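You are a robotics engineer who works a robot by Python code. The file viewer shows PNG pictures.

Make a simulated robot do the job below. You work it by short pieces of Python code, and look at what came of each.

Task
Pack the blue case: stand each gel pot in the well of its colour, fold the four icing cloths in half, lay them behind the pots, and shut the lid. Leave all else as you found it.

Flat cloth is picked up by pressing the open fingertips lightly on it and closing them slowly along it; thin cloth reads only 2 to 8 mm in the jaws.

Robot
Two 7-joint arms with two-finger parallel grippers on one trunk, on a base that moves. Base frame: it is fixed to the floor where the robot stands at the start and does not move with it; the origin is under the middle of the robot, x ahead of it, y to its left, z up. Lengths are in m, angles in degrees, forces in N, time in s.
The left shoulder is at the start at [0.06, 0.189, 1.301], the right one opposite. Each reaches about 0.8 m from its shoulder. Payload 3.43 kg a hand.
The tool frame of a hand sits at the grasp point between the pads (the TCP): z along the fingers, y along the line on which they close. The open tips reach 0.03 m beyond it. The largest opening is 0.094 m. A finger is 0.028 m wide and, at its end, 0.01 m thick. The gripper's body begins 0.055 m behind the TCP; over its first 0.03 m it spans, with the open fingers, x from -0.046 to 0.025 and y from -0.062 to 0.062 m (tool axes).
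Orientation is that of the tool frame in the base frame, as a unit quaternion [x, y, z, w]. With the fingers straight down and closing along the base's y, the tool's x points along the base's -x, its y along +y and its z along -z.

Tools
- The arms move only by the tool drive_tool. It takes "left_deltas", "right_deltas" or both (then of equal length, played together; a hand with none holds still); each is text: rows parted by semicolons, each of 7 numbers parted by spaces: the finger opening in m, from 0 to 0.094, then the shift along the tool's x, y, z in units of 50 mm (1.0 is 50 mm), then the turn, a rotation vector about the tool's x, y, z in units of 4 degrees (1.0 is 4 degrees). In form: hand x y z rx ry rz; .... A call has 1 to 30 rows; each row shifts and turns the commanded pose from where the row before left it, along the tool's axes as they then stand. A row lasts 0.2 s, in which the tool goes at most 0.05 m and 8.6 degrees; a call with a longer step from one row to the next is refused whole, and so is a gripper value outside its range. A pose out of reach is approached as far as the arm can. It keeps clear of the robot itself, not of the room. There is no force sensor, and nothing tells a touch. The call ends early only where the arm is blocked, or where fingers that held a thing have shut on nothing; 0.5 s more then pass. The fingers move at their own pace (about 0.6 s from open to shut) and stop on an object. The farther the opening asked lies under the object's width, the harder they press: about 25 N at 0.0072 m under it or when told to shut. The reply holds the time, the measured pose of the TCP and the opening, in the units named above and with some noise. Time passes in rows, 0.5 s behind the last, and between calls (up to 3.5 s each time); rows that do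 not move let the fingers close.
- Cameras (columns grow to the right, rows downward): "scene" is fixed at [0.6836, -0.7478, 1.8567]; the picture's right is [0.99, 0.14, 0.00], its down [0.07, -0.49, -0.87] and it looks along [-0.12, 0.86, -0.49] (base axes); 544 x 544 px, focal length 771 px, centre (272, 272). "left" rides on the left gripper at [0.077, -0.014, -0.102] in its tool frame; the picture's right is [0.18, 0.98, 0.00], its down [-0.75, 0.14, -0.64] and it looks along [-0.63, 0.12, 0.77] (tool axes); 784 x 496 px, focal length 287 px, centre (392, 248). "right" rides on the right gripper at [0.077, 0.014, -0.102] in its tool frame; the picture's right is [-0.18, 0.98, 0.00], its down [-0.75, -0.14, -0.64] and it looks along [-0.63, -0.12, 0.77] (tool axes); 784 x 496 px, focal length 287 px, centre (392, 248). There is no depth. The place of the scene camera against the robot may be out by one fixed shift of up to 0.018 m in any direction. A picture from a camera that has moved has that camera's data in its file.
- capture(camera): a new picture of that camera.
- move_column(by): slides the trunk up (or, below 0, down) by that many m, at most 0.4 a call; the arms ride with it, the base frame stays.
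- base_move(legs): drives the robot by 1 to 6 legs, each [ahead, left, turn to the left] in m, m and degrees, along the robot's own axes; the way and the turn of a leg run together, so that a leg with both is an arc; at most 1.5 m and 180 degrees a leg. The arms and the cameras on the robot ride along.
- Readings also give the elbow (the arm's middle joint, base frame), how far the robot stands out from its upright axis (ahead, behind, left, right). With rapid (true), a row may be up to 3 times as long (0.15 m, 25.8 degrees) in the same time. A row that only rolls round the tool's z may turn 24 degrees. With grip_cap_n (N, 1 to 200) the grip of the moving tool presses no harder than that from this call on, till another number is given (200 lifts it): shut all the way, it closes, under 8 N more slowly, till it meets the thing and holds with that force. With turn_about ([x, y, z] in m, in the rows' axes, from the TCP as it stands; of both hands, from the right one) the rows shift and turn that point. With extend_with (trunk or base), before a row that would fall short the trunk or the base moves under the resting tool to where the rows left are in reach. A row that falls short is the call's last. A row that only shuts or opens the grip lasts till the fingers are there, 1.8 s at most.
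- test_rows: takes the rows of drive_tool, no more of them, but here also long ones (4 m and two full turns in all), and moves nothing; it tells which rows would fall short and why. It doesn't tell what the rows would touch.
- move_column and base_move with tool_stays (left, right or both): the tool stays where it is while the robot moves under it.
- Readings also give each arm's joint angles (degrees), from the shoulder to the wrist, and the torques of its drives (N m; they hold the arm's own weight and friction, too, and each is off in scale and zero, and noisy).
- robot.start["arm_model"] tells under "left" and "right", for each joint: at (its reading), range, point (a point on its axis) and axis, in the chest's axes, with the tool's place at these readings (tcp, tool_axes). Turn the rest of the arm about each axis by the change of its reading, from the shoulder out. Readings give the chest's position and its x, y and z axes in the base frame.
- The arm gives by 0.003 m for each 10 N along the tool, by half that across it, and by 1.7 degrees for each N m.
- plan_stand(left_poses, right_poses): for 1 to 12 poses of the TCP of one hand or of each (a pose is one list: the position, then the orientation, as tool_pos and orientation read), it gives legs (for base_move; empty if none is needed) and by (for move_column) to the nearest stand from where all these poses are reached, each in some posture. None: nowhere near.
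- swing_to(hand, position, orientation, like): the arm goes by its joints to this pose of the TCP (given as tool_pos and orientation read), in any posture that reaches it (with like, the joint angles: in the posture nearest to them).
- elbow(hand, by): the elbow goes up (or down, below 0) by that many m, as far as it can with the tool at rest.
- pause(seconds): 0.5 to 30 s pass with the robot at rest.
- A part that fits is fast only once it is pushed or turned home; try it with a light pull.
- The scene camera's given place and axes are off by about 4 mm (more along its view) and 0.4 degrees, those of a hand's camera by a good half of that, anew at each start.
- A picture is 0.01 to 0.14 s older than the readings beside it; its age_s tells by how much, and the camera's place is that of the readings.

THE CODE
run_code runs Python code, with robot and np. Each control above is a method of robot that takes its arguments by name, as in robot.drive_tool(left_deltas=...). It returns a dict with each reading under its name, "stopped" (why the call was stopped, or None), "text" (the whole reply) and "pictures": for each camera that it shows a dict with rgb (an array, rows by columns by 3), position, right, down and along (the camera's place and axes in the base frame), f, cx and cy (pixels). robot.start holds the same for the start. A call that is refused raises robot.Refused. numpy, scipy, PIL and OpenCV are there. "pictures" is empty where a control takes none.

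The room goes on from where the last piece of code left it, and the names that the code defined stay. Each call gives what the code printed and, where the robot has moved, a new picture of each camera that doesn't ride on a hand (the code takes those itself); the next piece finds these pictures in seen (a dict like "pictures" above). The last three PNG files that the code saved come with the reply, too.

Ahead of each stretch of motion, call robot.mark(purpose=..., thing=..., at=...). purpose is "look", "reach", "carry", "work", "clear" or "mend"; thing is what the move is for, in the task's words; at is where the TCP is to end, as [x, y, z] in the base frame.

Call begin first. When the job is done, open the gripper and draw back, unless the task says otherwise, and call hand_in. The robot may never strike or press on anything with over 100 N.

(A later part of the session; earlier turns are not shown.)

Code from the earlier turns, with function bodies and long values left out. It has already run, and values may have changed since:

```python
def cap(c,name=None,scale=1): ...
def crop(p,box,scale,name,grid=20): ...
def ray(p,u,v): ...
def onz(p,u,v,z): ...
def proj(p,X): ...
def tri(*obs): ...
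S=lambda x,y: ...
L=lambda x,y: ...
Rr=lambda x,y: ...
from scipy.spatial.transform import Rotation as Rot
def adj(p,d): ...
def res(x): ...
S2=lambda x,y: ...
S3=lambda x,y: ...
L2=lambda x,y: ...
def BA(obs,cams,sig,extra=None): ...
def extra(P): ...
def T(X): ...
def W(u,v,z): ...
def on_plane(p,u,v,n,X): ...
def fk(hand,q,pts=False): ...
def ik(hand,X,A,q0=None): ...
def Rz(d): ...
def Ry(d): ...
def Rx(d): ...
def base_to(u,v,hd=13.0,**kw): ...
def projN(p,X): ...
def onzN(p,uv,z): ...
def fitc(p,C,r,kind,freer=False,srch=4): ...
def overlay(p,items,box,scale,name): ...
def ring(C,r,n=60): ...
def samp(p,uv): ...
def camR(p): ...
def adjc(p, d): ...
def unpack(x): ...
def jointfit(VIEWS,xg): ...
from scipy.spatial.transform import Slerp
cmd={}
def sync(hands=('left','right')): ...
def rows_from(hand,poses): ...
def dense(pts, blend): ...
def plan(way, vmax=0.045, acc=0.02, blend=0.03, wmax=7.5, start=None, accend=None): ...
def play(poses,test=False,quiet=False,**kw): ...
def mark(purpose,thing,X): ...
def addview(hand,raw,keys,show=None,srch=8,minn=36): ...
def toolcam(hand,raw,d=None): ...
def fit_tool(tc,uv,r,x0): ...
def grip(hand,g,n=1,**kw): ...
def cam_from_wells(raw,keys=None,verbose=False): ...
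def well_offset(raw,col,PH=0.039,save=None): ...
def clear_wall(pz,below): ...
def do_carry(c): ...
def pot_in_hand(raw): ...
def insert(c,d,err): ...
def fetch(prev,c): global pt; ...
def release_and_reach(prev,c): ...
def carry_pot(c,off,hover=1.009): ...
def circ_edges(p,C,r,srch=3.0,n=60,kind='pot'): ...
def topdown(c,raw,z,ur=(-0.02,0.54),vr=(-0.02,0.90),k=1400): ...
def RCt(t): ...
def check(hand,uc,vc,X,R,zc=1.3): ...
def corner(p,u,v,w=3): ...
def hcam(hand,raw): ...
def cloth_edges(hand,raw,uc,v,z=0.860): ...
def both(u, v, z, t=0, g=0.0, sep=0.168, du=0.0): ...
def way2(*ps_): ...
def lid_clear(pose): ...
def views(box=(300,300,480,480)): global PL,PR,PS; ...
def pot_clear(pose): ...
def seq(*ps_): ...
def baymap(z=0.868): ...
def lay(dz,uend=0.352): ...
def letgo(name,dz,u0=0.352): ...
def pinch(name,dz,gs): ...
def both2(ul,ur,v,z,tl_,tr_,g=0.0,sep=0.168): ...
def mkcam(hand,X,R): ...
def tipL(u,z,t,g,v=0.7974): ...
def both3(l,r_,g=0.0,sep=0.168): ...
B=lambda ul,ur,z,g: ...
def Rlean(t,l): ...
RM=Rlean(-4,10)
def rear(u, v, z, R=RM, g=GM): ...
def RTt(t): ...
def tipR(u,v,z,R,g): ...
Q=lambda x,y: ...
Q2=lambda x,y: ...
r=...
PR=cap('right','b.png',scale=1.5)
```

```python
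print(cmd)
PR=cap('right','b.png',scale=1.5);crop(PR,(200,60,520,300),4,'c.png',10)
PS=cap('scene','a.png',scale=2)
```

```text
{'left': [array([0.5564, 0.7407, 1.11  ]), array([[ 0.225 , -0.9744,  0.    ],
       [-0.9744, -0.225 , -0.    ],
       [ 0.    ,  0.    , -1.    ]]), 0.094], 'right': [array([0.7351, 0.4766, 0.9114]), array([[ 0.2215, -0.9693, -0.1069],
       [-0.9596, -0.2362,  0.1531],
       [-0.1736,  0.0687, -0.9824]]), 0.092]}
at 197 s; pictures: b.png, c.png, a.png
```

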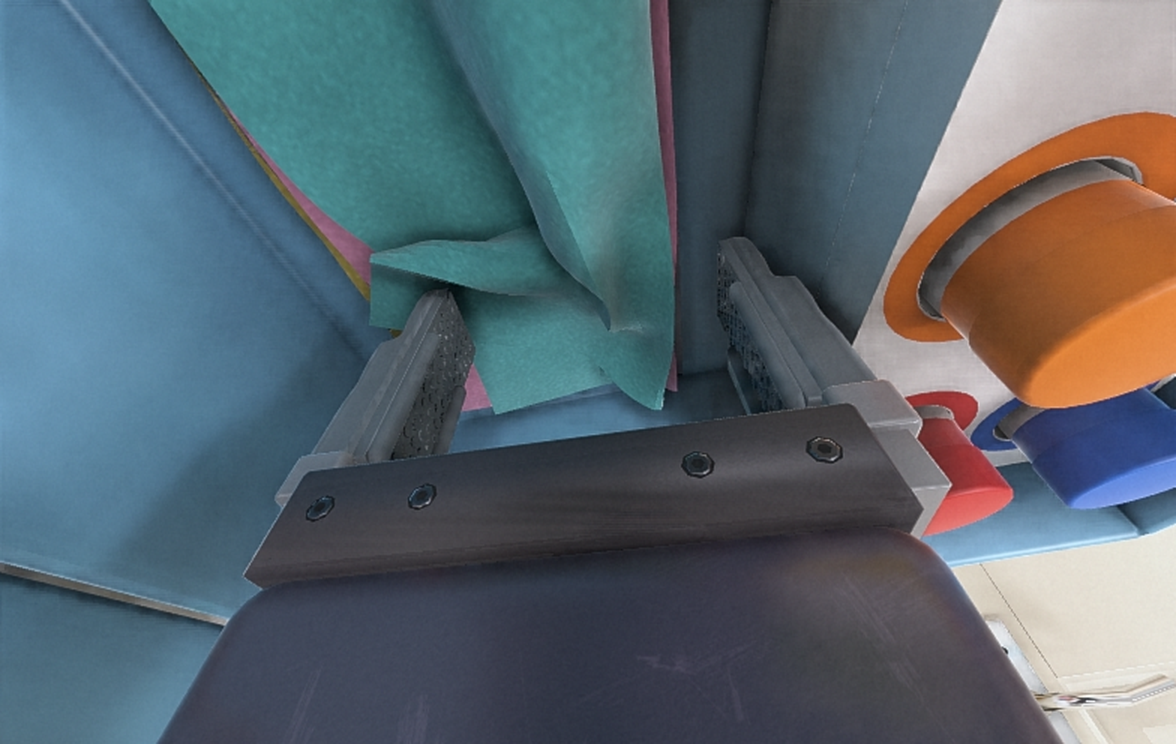

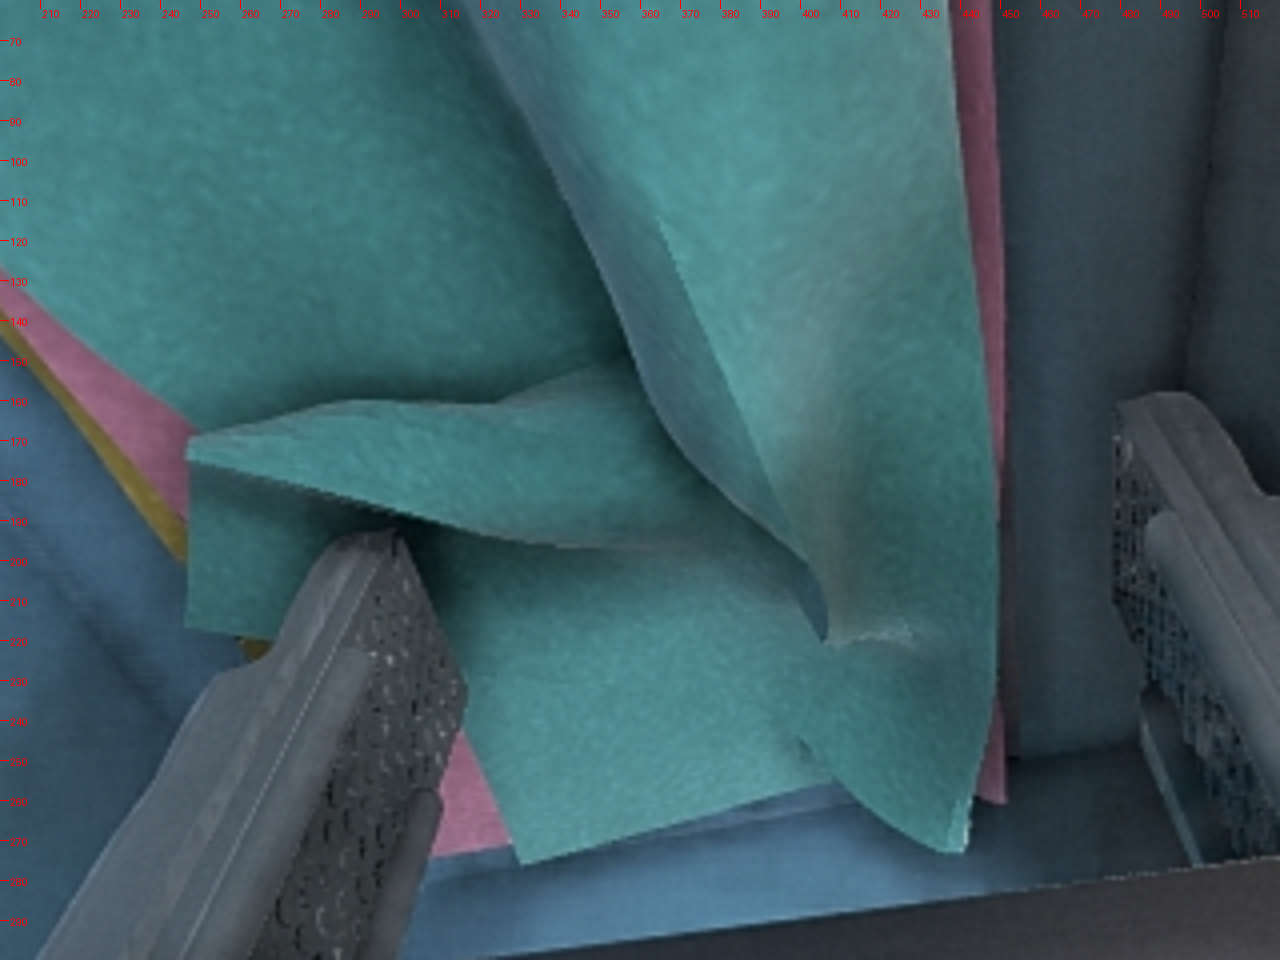

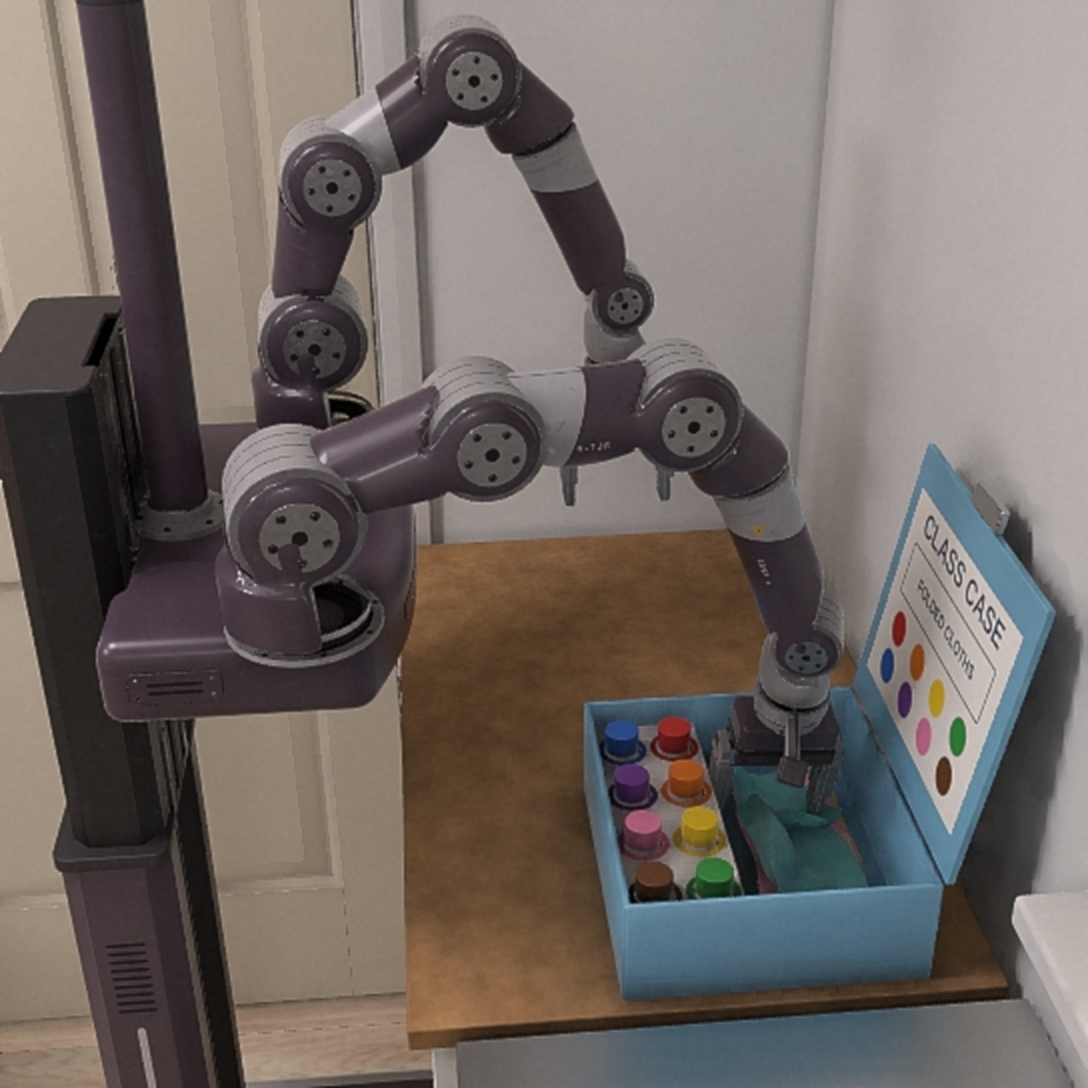

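```python
mark('mend','teal icing cloth',rear(0.412,0.272,0.873)[0])
r=play({'right':[rear(0.4135,0.2245,0.8745),rear(0.4135,0.2245,0.873)]})
print(r['text'])
PR=cap('right','b.png',scale=1.5);crop(PR,(200,60,520,300),4,'c.png',10)
```

```text
right n 2 t 197.1 at [0.3657 0.2333 0.91  ] err mm [0.9 0.9 1.6] deg [ 0.09 -0.06 -0.14] gap 0.09
time_s: 197.1
left_tool_pos: [0.5562, 0.7423, 1.1094]
left_orientation: [0.783, -0.623, 0.002, 0.0]
left_finger_gap: 0.0928
left_joint angles: [4.1, 10.7, 34.1, 110.6, 0.5, 24.5, 85.6]
left_joint torques: [0.35, -8.87, -7.33, -2.91, 0.0, -0.01, 0.01]
left_elbow: [0.4159, 0.7, 1.547]
right_tool_pos: [0.7358, 0.4776, 0.91]
right_orientation: [0.78, -0.618, -0.09, -0.028]
right_finger_gap: 0.09
right_joint angles: [-8.5, 72.7, 4.5, 81.4, 24.6, 26.0, -104.6]
right_joint torques: [-0.21, -15.55, -8.03, -2.52, 0.07, 0.14, -0.01]
right_elbow: [0.633, 0.397, 1.3521]
right joints allow a turn about the tool's z of: [270.0, -70.0]
trunk travel left (down, up): [-0.875, 0.115]
robot x, y, heading: [0.2412, 0.4561, 12.9]
stands out: [0.55, 0.26, 0.26, 0.26]
chest position: [0.2426, 0.4548, 1.3025]
chest axes: [[0.9749, 0.2225, -0.0017], [-0.2225, 0.9749, -0.0003], [0.0016, 0.0007, 1.0]]
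at 197 s; pictures: scene, b.png, c.png
```

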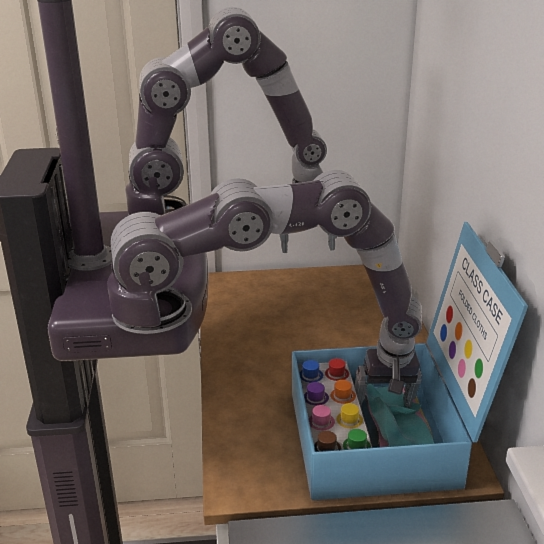

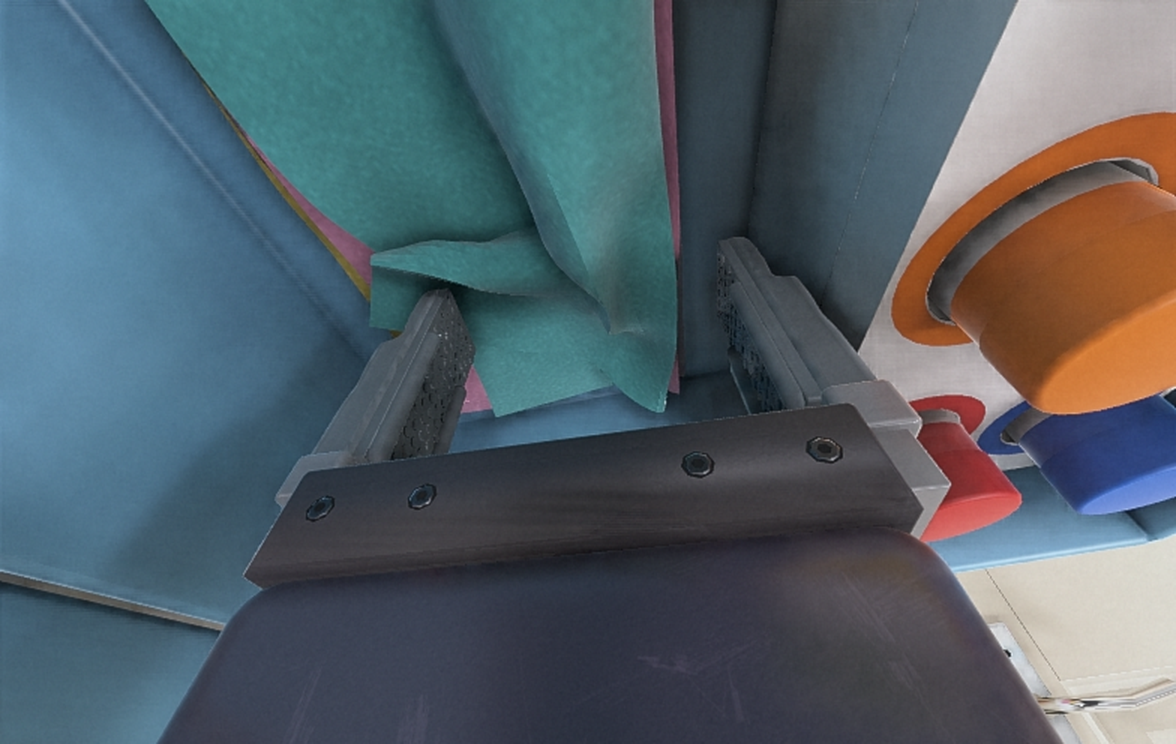

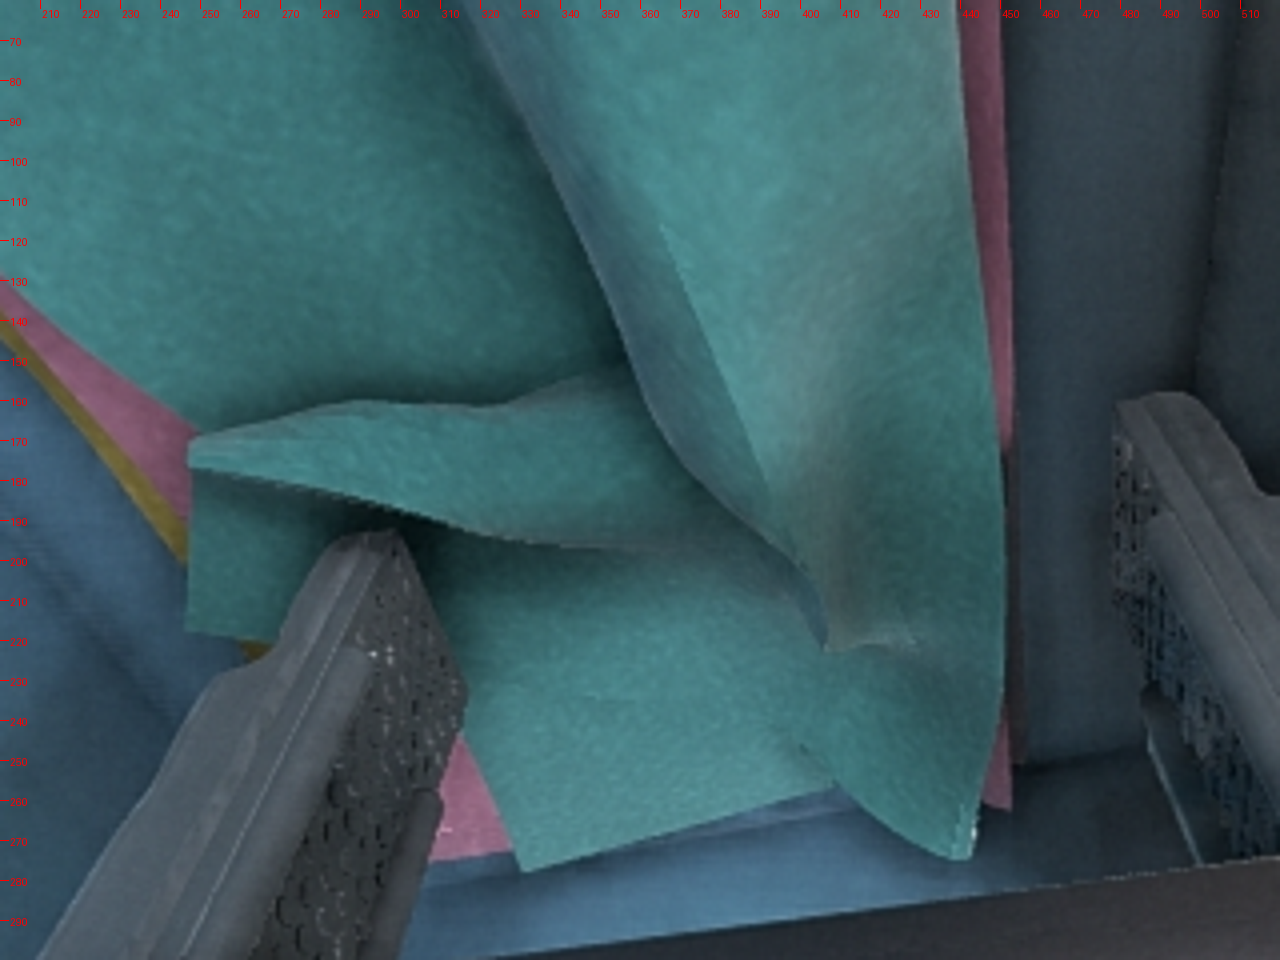

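```python
r=play({'right':[rear(0.4133,0.228,0.873),rear(0.413,0.233,0.873),rear(0.4128,0.238,0.873)]})
PR=cap('right','b.png',scale=1.5);crop(PR,(200,60,520,300),4,'c.png',10)
topdown(hcam('right',PR),PR,0.882,ur=(0.28,0.48),vr=(0.13,0.33),k=3500).save('d.png')
```

```text
right n 3 t 198.2 at [0.3647 0.2463 0.9096] err mm [0.7 0.3 1.2] deg [-0.1  -0.21 -0.07] gap 0.09
at 198 s; pictures: scene, b.png, c.png, d.png
```

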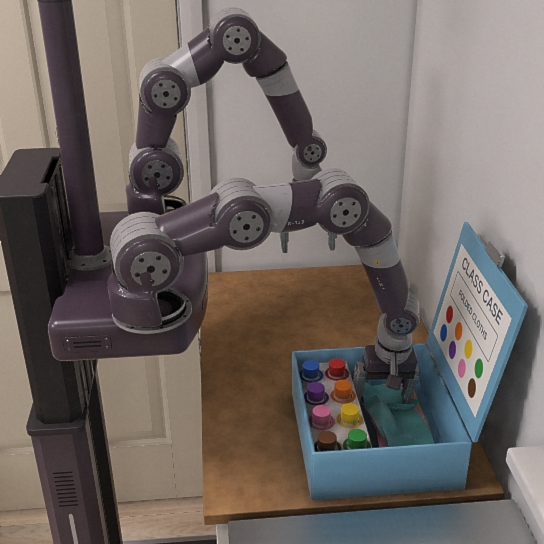

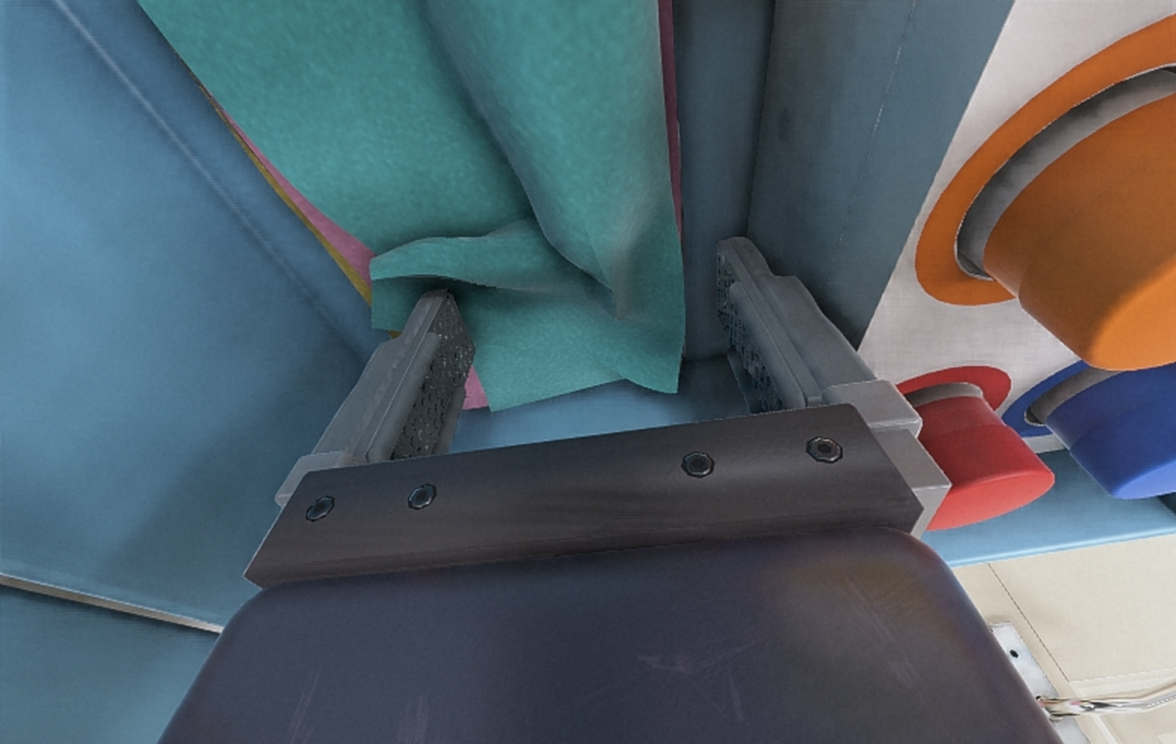

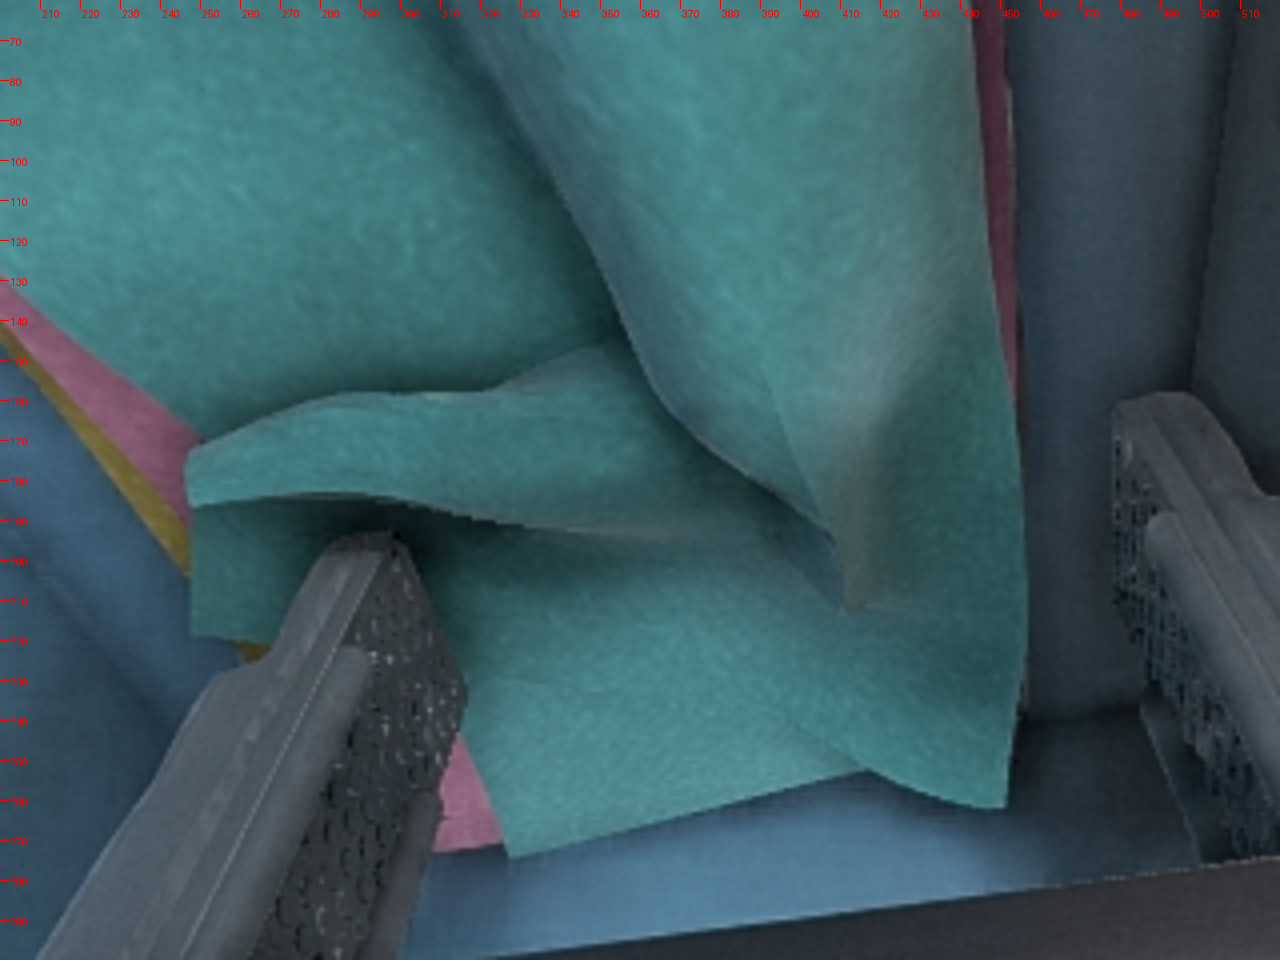

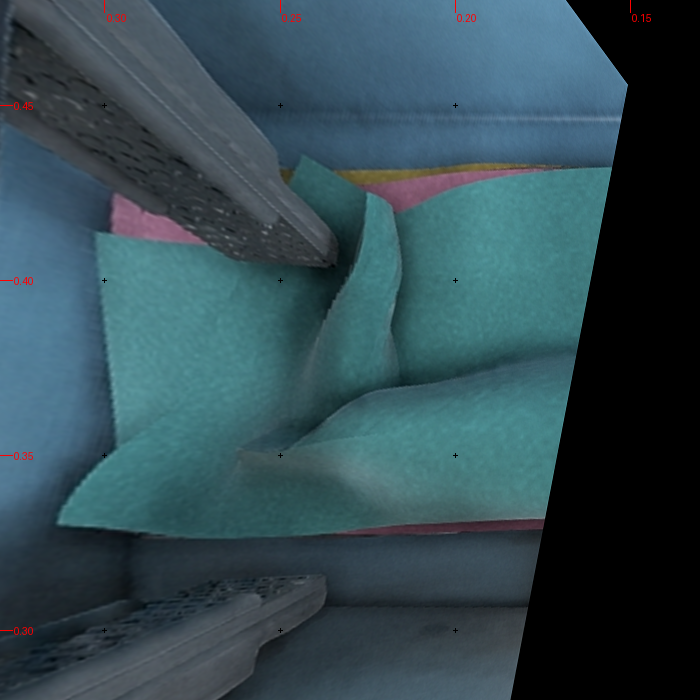

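```python
PR_prev=PR
Xe=tipR(0.398,0.220,0.925,RTt(10),0.04)
mark('mend','teal icing cloth',Xe[0])
a=rear(0.4128,0.238,0.905)
mid=tipR(0.375,0.232,0.925,Slerp([0,1],Rot.from_matrix([RM,RTt(10)]))(0.35).as_matrix(),0.06)
P=plan({'right':[a,mid,Xe]},vmax=0.04,acc=0.012,blend=0.015)
play(P,test=True)
# clearance of body corners / fingers
def hand_pts(X,R,g):
    pts={}
    for nm,L in dict(body=[(x,y,z) for x in(-0.046,0.025) for y in(-0.062,0.062) for z in(-0.055,-0.085)],
                     tips=[(x,s*y,0.03) for x in(-0.014,0.014) for s in(-1,1) for y in(g/2,g/2+0.01)],
                     cam=[(0.077+x,0.014+y,-0.102+z) for x in(-0.02,0.02) for y in(-0.022,0.022) for z in(-0.02,0.02)]).items():
        pts[nm]=np.array([T(X+R@np.array(p)) for p in L])
    return pts
for X,R,g in P['right']:
    h=hand_pts(X,R,g)
    print(' | '.join('%s u %.3f-%.3f v %.3f-%.3f z>%.3f'%(k,v[:,0].min(),v[:,0].max(),v[:,1].min(),v[:,1].max(),v[:,2].min()) for k,v in h.items()))
```

```text
16 every row is in reach
body u 0.306-0.432 v 0.206-0.282 z>0.963 | tips u 0.306-0.418 v 0.237-0.266 z>0.882 | cam u 0.334-0.381 v 0.129-0.176 z>0.981
body u 0.307-0.433 v 0.204-0.280 z>0.984 | tips u 0.307-0.419 v 0.235-0.263 z>0.903 | cam u 0.335-0.381 v 0.127-0.173 z>1.002
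body u 0.305-0.437 v 0.196-0.283 z>0.988 | tips u 0.311-0.419 v 0.228-0.266 z>0.907 | cam u 0.324-0.374 v 0.124-0.175 z>1.006
body u 0.303-0.441 v 0.185-0.286 z>0.993 | tips u 0.317-0.419 v 0.219-0.268 z>0.912 | cam u 0.312-0.365 v 0.122-0.177 z>1.011
body u 0.303-0.444 v 0.175-0.288 z>0.996 | tips u 0.323-0.418 v 0.210-0.268 z>0.915 | cam u 0.302-0.357 v 0.121-0.180 z>1.014
body u 0.304-0.448 v 0.166-0.290 z>0.999 | tips u 0.331-0.418 v 0.204-0.267 z>0.918 | cam u 0.293-0.351 v 0.122-0.184 z>1.016
body u 0.306-0.450 v 0.159-0.292 z>1.000 | tips u 0.338-0.418 v 0.199-0.267 z>0.919 | cam u 0.284-0.345 v 0.126-0.190 z>1.018
body u 0.309-0.450 v 0.155-0.294 z>1.001 | tips u 0.343-0.418 v 0.195-0.267 z>0.920 | cam u 0.277-0.339 v 0.133-0.198 z>1.019
body u 0.312-0.449 v 0.152-0.295 z>1.002 | tips u 0.349-0.418 v 0.192-0.266 z>0.921 | cam u 0.271-0.334 v 0.142-0.206 z>1.019
body u 0.317-0.448 v 0.150-0.295 z>1.003 | tips u 0.355-0.417 v 0.190-0.265 z>0.922 | cam u 0.267-0.329 v 0.152-0.215 z>1.019
body u 0.324-0.445 v 0.149-0.294 z>1.004 | tips u 0.361-0.416 v 0.189-0.263 z>0.922 | cam u 0.266-0.326 v 0.164-0.224 z>1.019
body u 0.331-0.441 v 0.150-0.292 z>1.004 | tips u 0.368-0.415 v 0.188-0.260 z>0.922 | cam u 0.266-0.323 v 0.177-0.233 z>1.019
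body u 0.339-0.437 v 0.152-0.289 z>1.004 | tips u 0.374-0.414 v 0.189-0.256 z>0.922 | cam u 0.268-0.322 v 0.190-0.243 z>1.019
body u 0.346-0.433 v 0.155-0.285 z>1.004 | tips u 0.380-0.413 v 0.189-0.253 z>0.922 | cam u 0.272-0.322 v 0.202-0.250 z>1.019
body u 0.351-0.430 v 0.157-0.283 z>1.004 | tips u 0.383-0.412 v 0.190-0.251 z>0.923 | cam u 0.275-0.322 v 0.209-0.254 z>1.019
body u 0.353-0.429 v 0.158-0.282 z>1.004 | tips u 0.384-0.412 v 0.190-0.250 z>0.923 | cam u 0.276-0.322 v 0.212-0.256 z>1.018
at 198 s; pictures: scene
```

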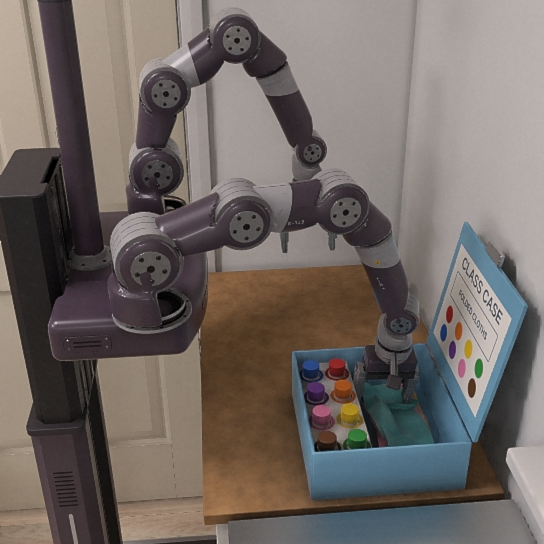

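```python
r=play(P)
PR=cap('right','b.png',scale=1.5);crop(PR,(240,40,560,280),4,'c.png',10)
topdown(hcam('right',PR),PR,0.880,ur=(0.28,0.48),vr=(0.13,0.33),k=3500).save('d.png')
```

```text
right n 16 t 202.1 at [0.3942 0.2205 0.9544] err mm [ 1.4  0.5 -0.1] deg [ 0.04  0.18 -0.09] gap 0.0392
at 202 s; pictures: scene, b.png, c.png, d.png
```

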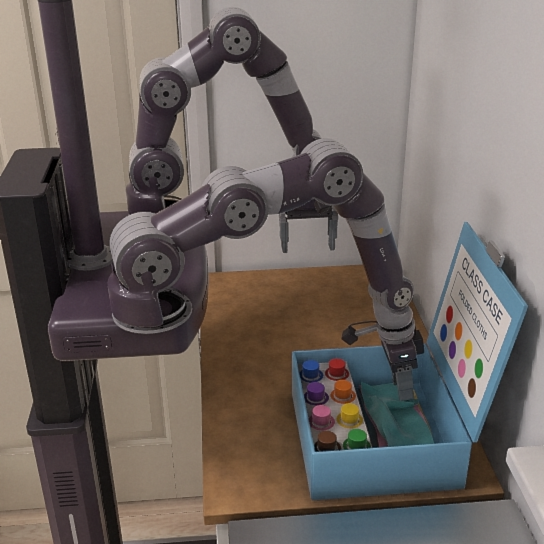

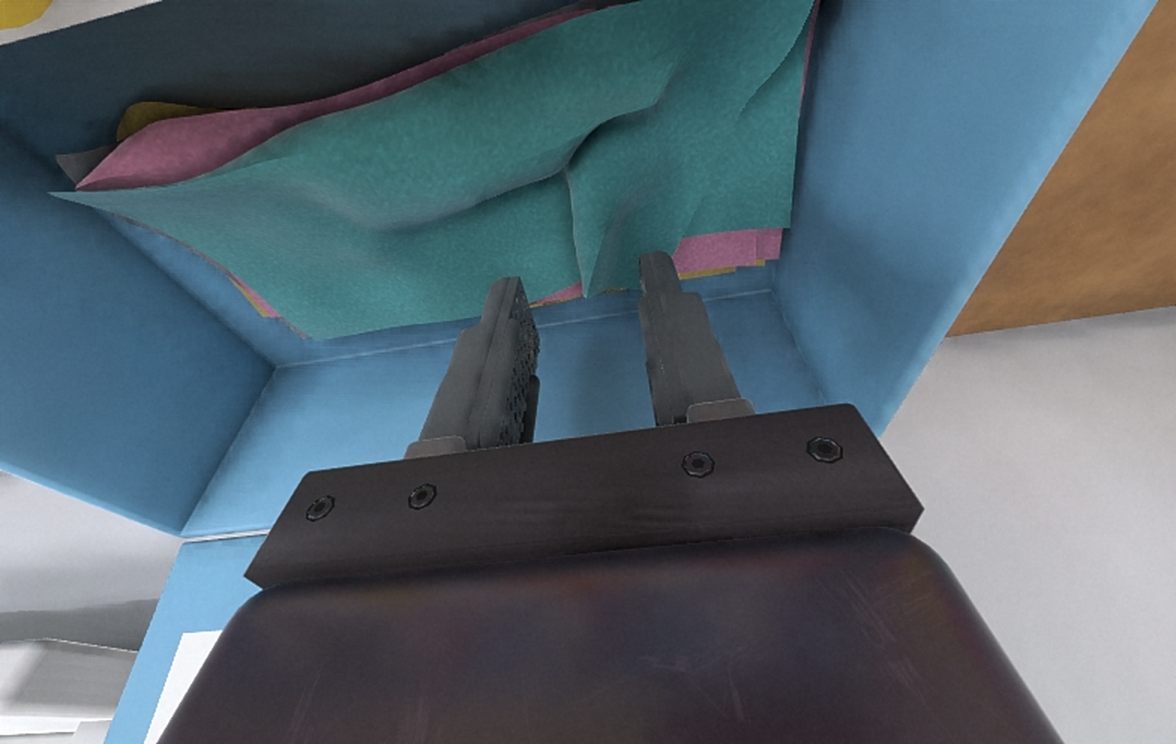

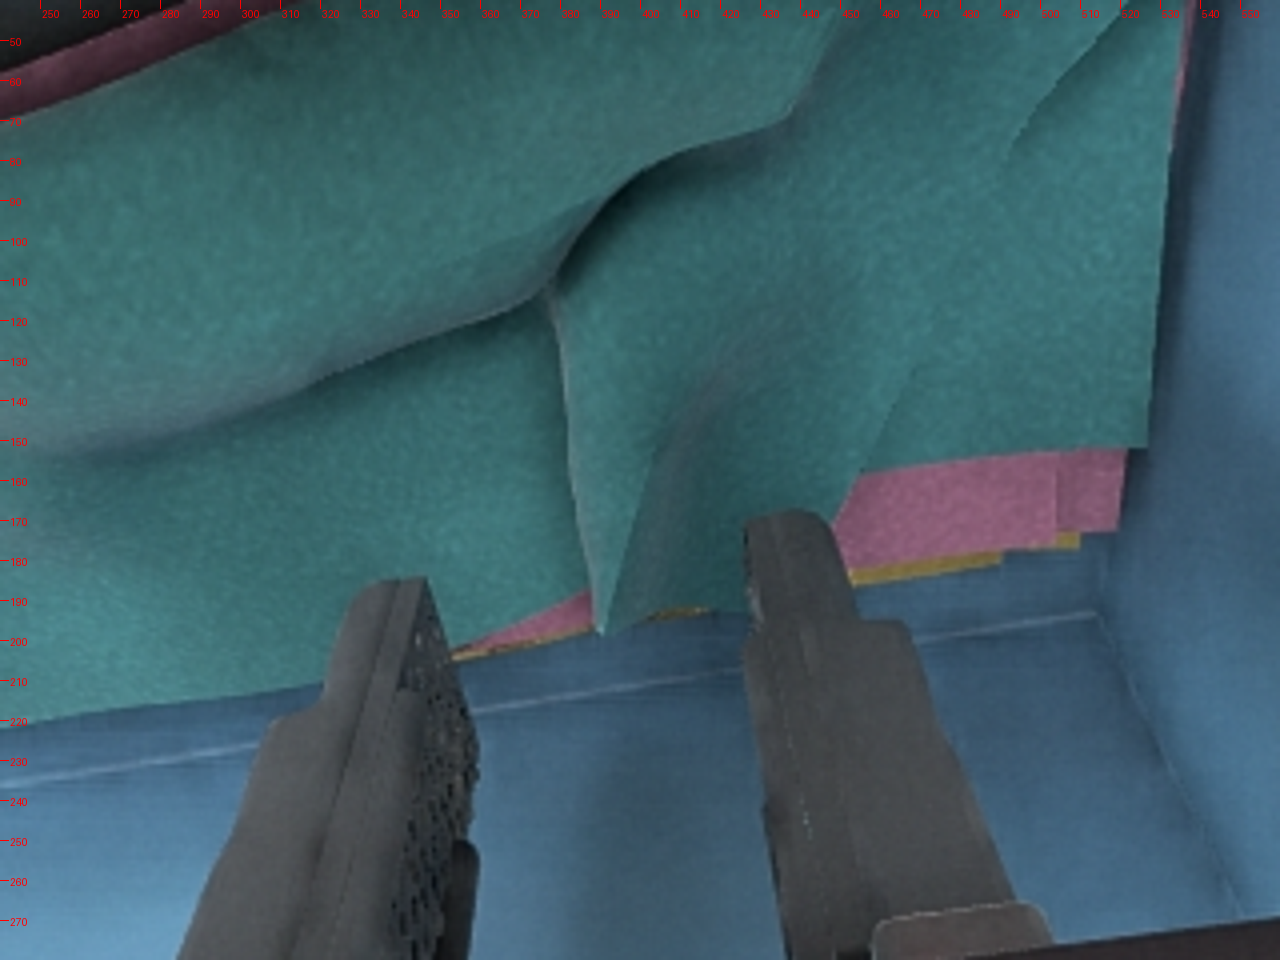

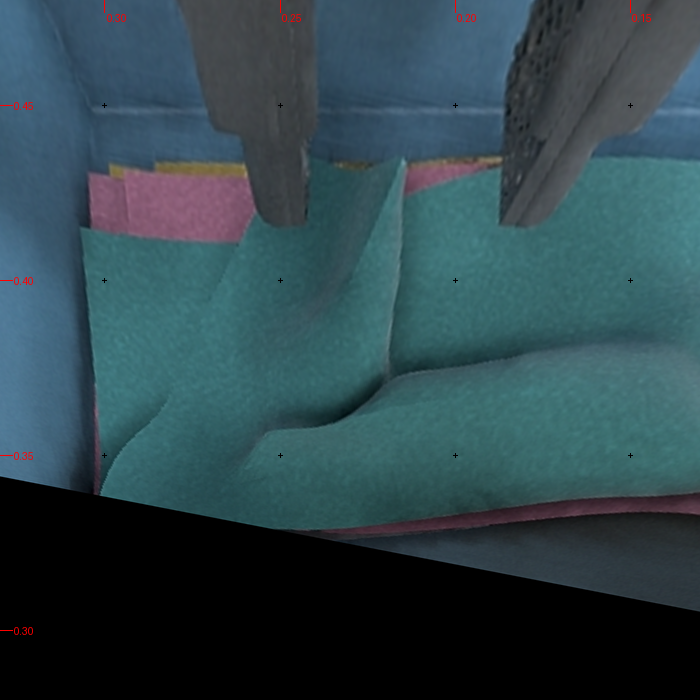

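```python
PR_a=PR
def spr(s,z,du=0):
    R=Rz(-8+10*s)@RTt(10); g=0.044+(0.092-0.044)*s
    return rear(0.394+du,0.1915,z,R,g)
def show(X,R,g):
    h=hand_pts(X,R,g)
    print(T(X),' | '.join('%s u %.3f-%.3f v %.3f-%.3f z>%.3f'%(k,v[:,0].min(),v[:,0].max(),v[:,1].min(),v[:,1].max(),v[:,2].min()) for k,v in h.items()))
for s in (0,.5,1): show(*spr(s,0.874))
P=plan({'right':[spr(0,0.895),spr(0,0.8738)]},vmax=0.02,acc=0.012,accend=0.003,blend=0.01)
mark('mend','teal icing cloth',spr(0,0.8738)[0])
r=play(P)
PR=cap('right','b.png',scale=1.5);crop(PR,(240,40,560,280),4,'c.png',10)
topdown(hcam('right',PR),PR,0.878,ur=(0.28,0.48),vr=(0.13,0.33),k=3500).save('d.png')
```

```text
[0.4063 0.217  0.906 ] body u 0.359-0.450 v 0.151-0.284 z>0.956 | tips u 0.393-0.430 v 0.183-0.250 z>0.874 | cam u 0.290-0.342 v 0.219-0.269 z>0.970
[0.4046 0.23   0.906 ] body u 0.362-0.444 v 0.166-0.294 z>0.956 | tips u 0.394-0.426 v 0.185-0.274 z>0.874 | cam u 0.288-0.336 v 0.226-0.272 z>0.970
[0.4008 0.2428 0.906 ] body u 0.359-0.439 v 0.179-0.306 z>0.956 | tips u 0.390-0.422 v 0.187-0.299 z>0.874 | cam u 0.283-0.331 v 0.231-0.276 z>0.970
right n 7 t 204.3 at [0.4073 0.2172 0.9064] err mm [1.1 0.2 0.6] deg [ 0.07  0.23 -0.05] gap 0.0444
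at 204 s; pictures: scene, b.png, c.png, d.png
```

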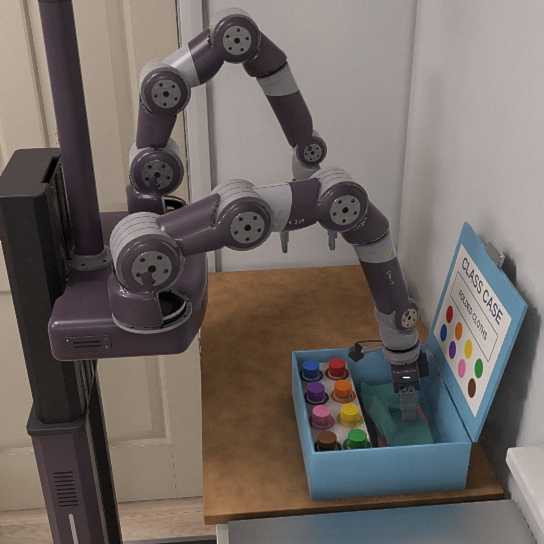

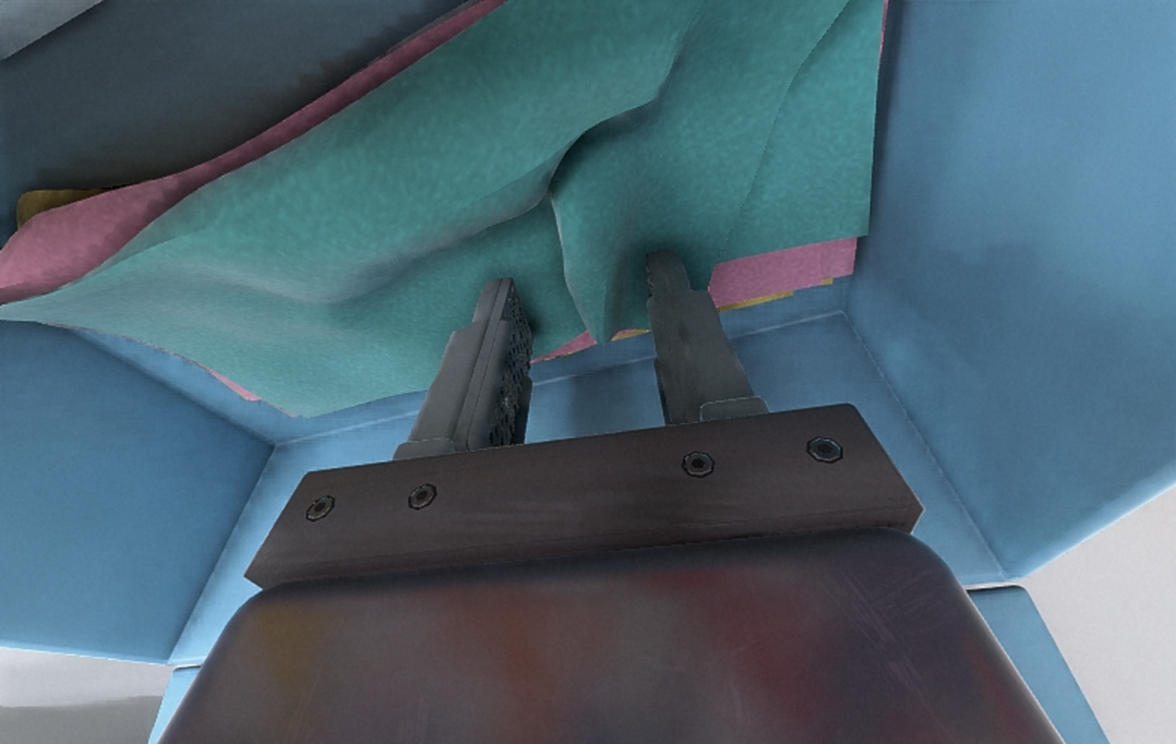

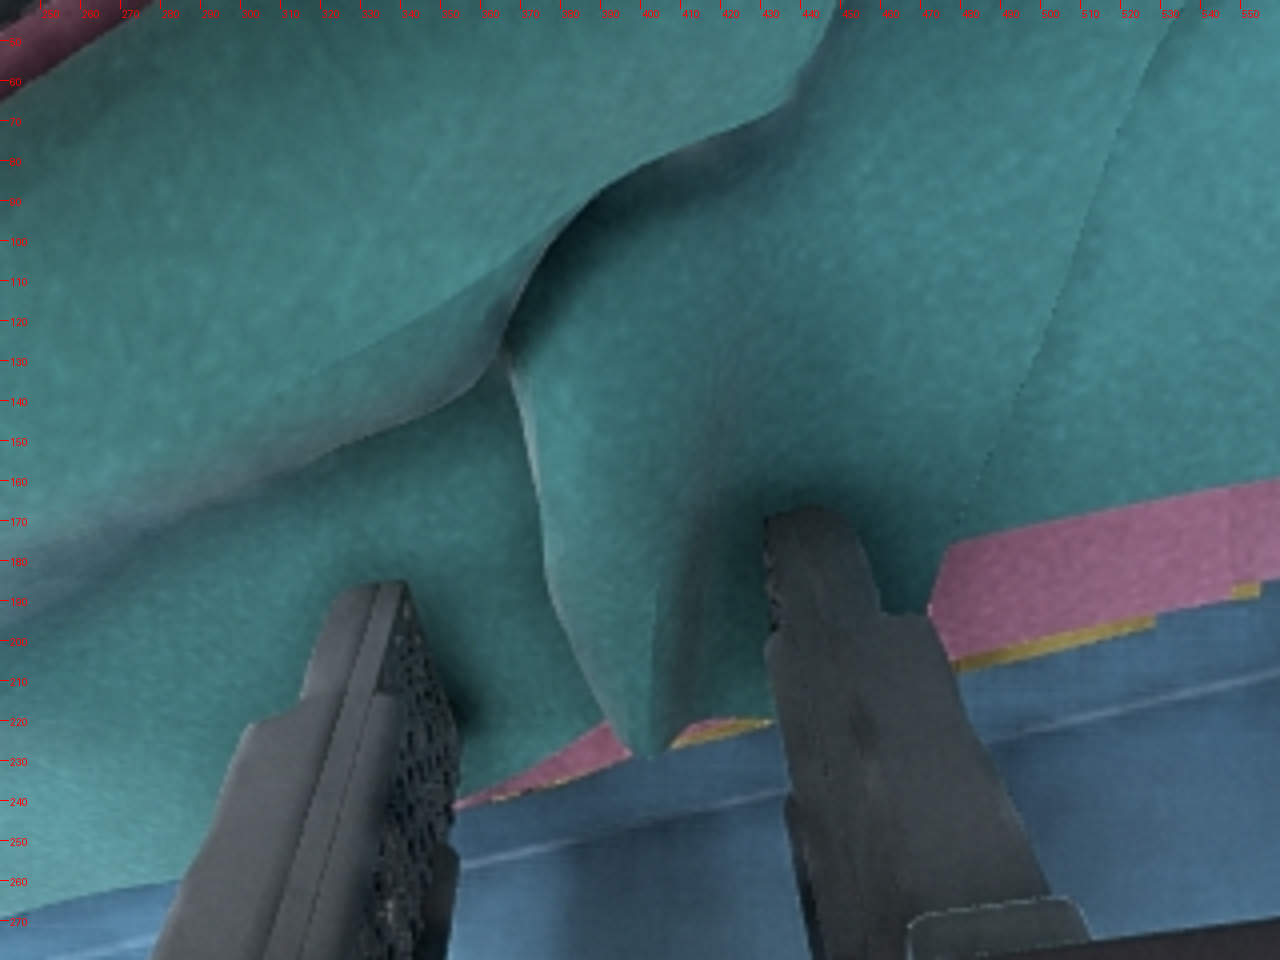

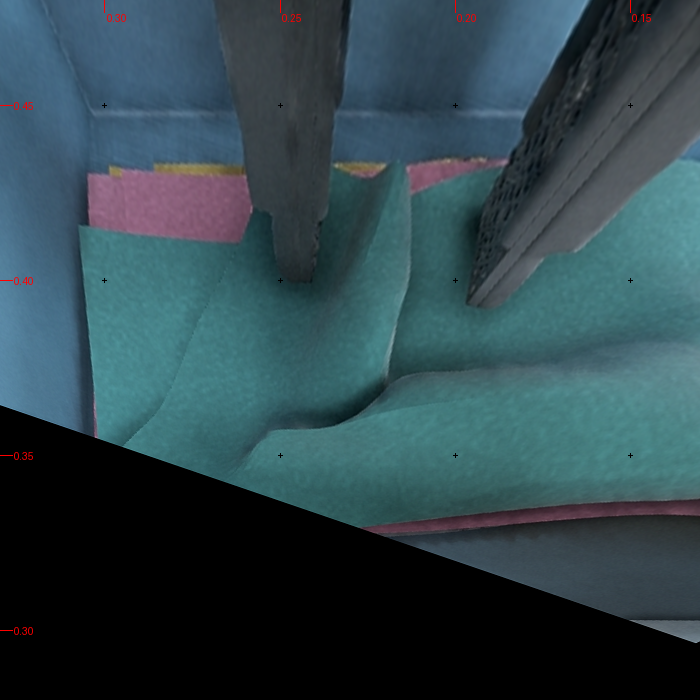

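```python
zz=0.8727
mark('mend','teal icing cloth',spr(1,zz)[0])
r=play({'right':[spr(0,zz),spr(0,zz)]+[spr(s,zz) for s in (0.08,0.16,0.24,0.32)]})
PR=cap('right','b.png',scale=1.5);crop(PR,(240,40,560,280),4,'c.png',10)
topdown(hcam('right',PR),PR,0.878,ur=(0.28,0.48),vr=(0.13,0.33),k=3500).save('d.png')
```

```text
right n 6 t 206.0 at [0.4064 0.225  0.9058] err mm [ 1.  -0.3  1.1] deg [-0.11  0.13 -0.15] gap 0.0596
at 207 s; pictures: scene, b.png, c.png, d.png
```

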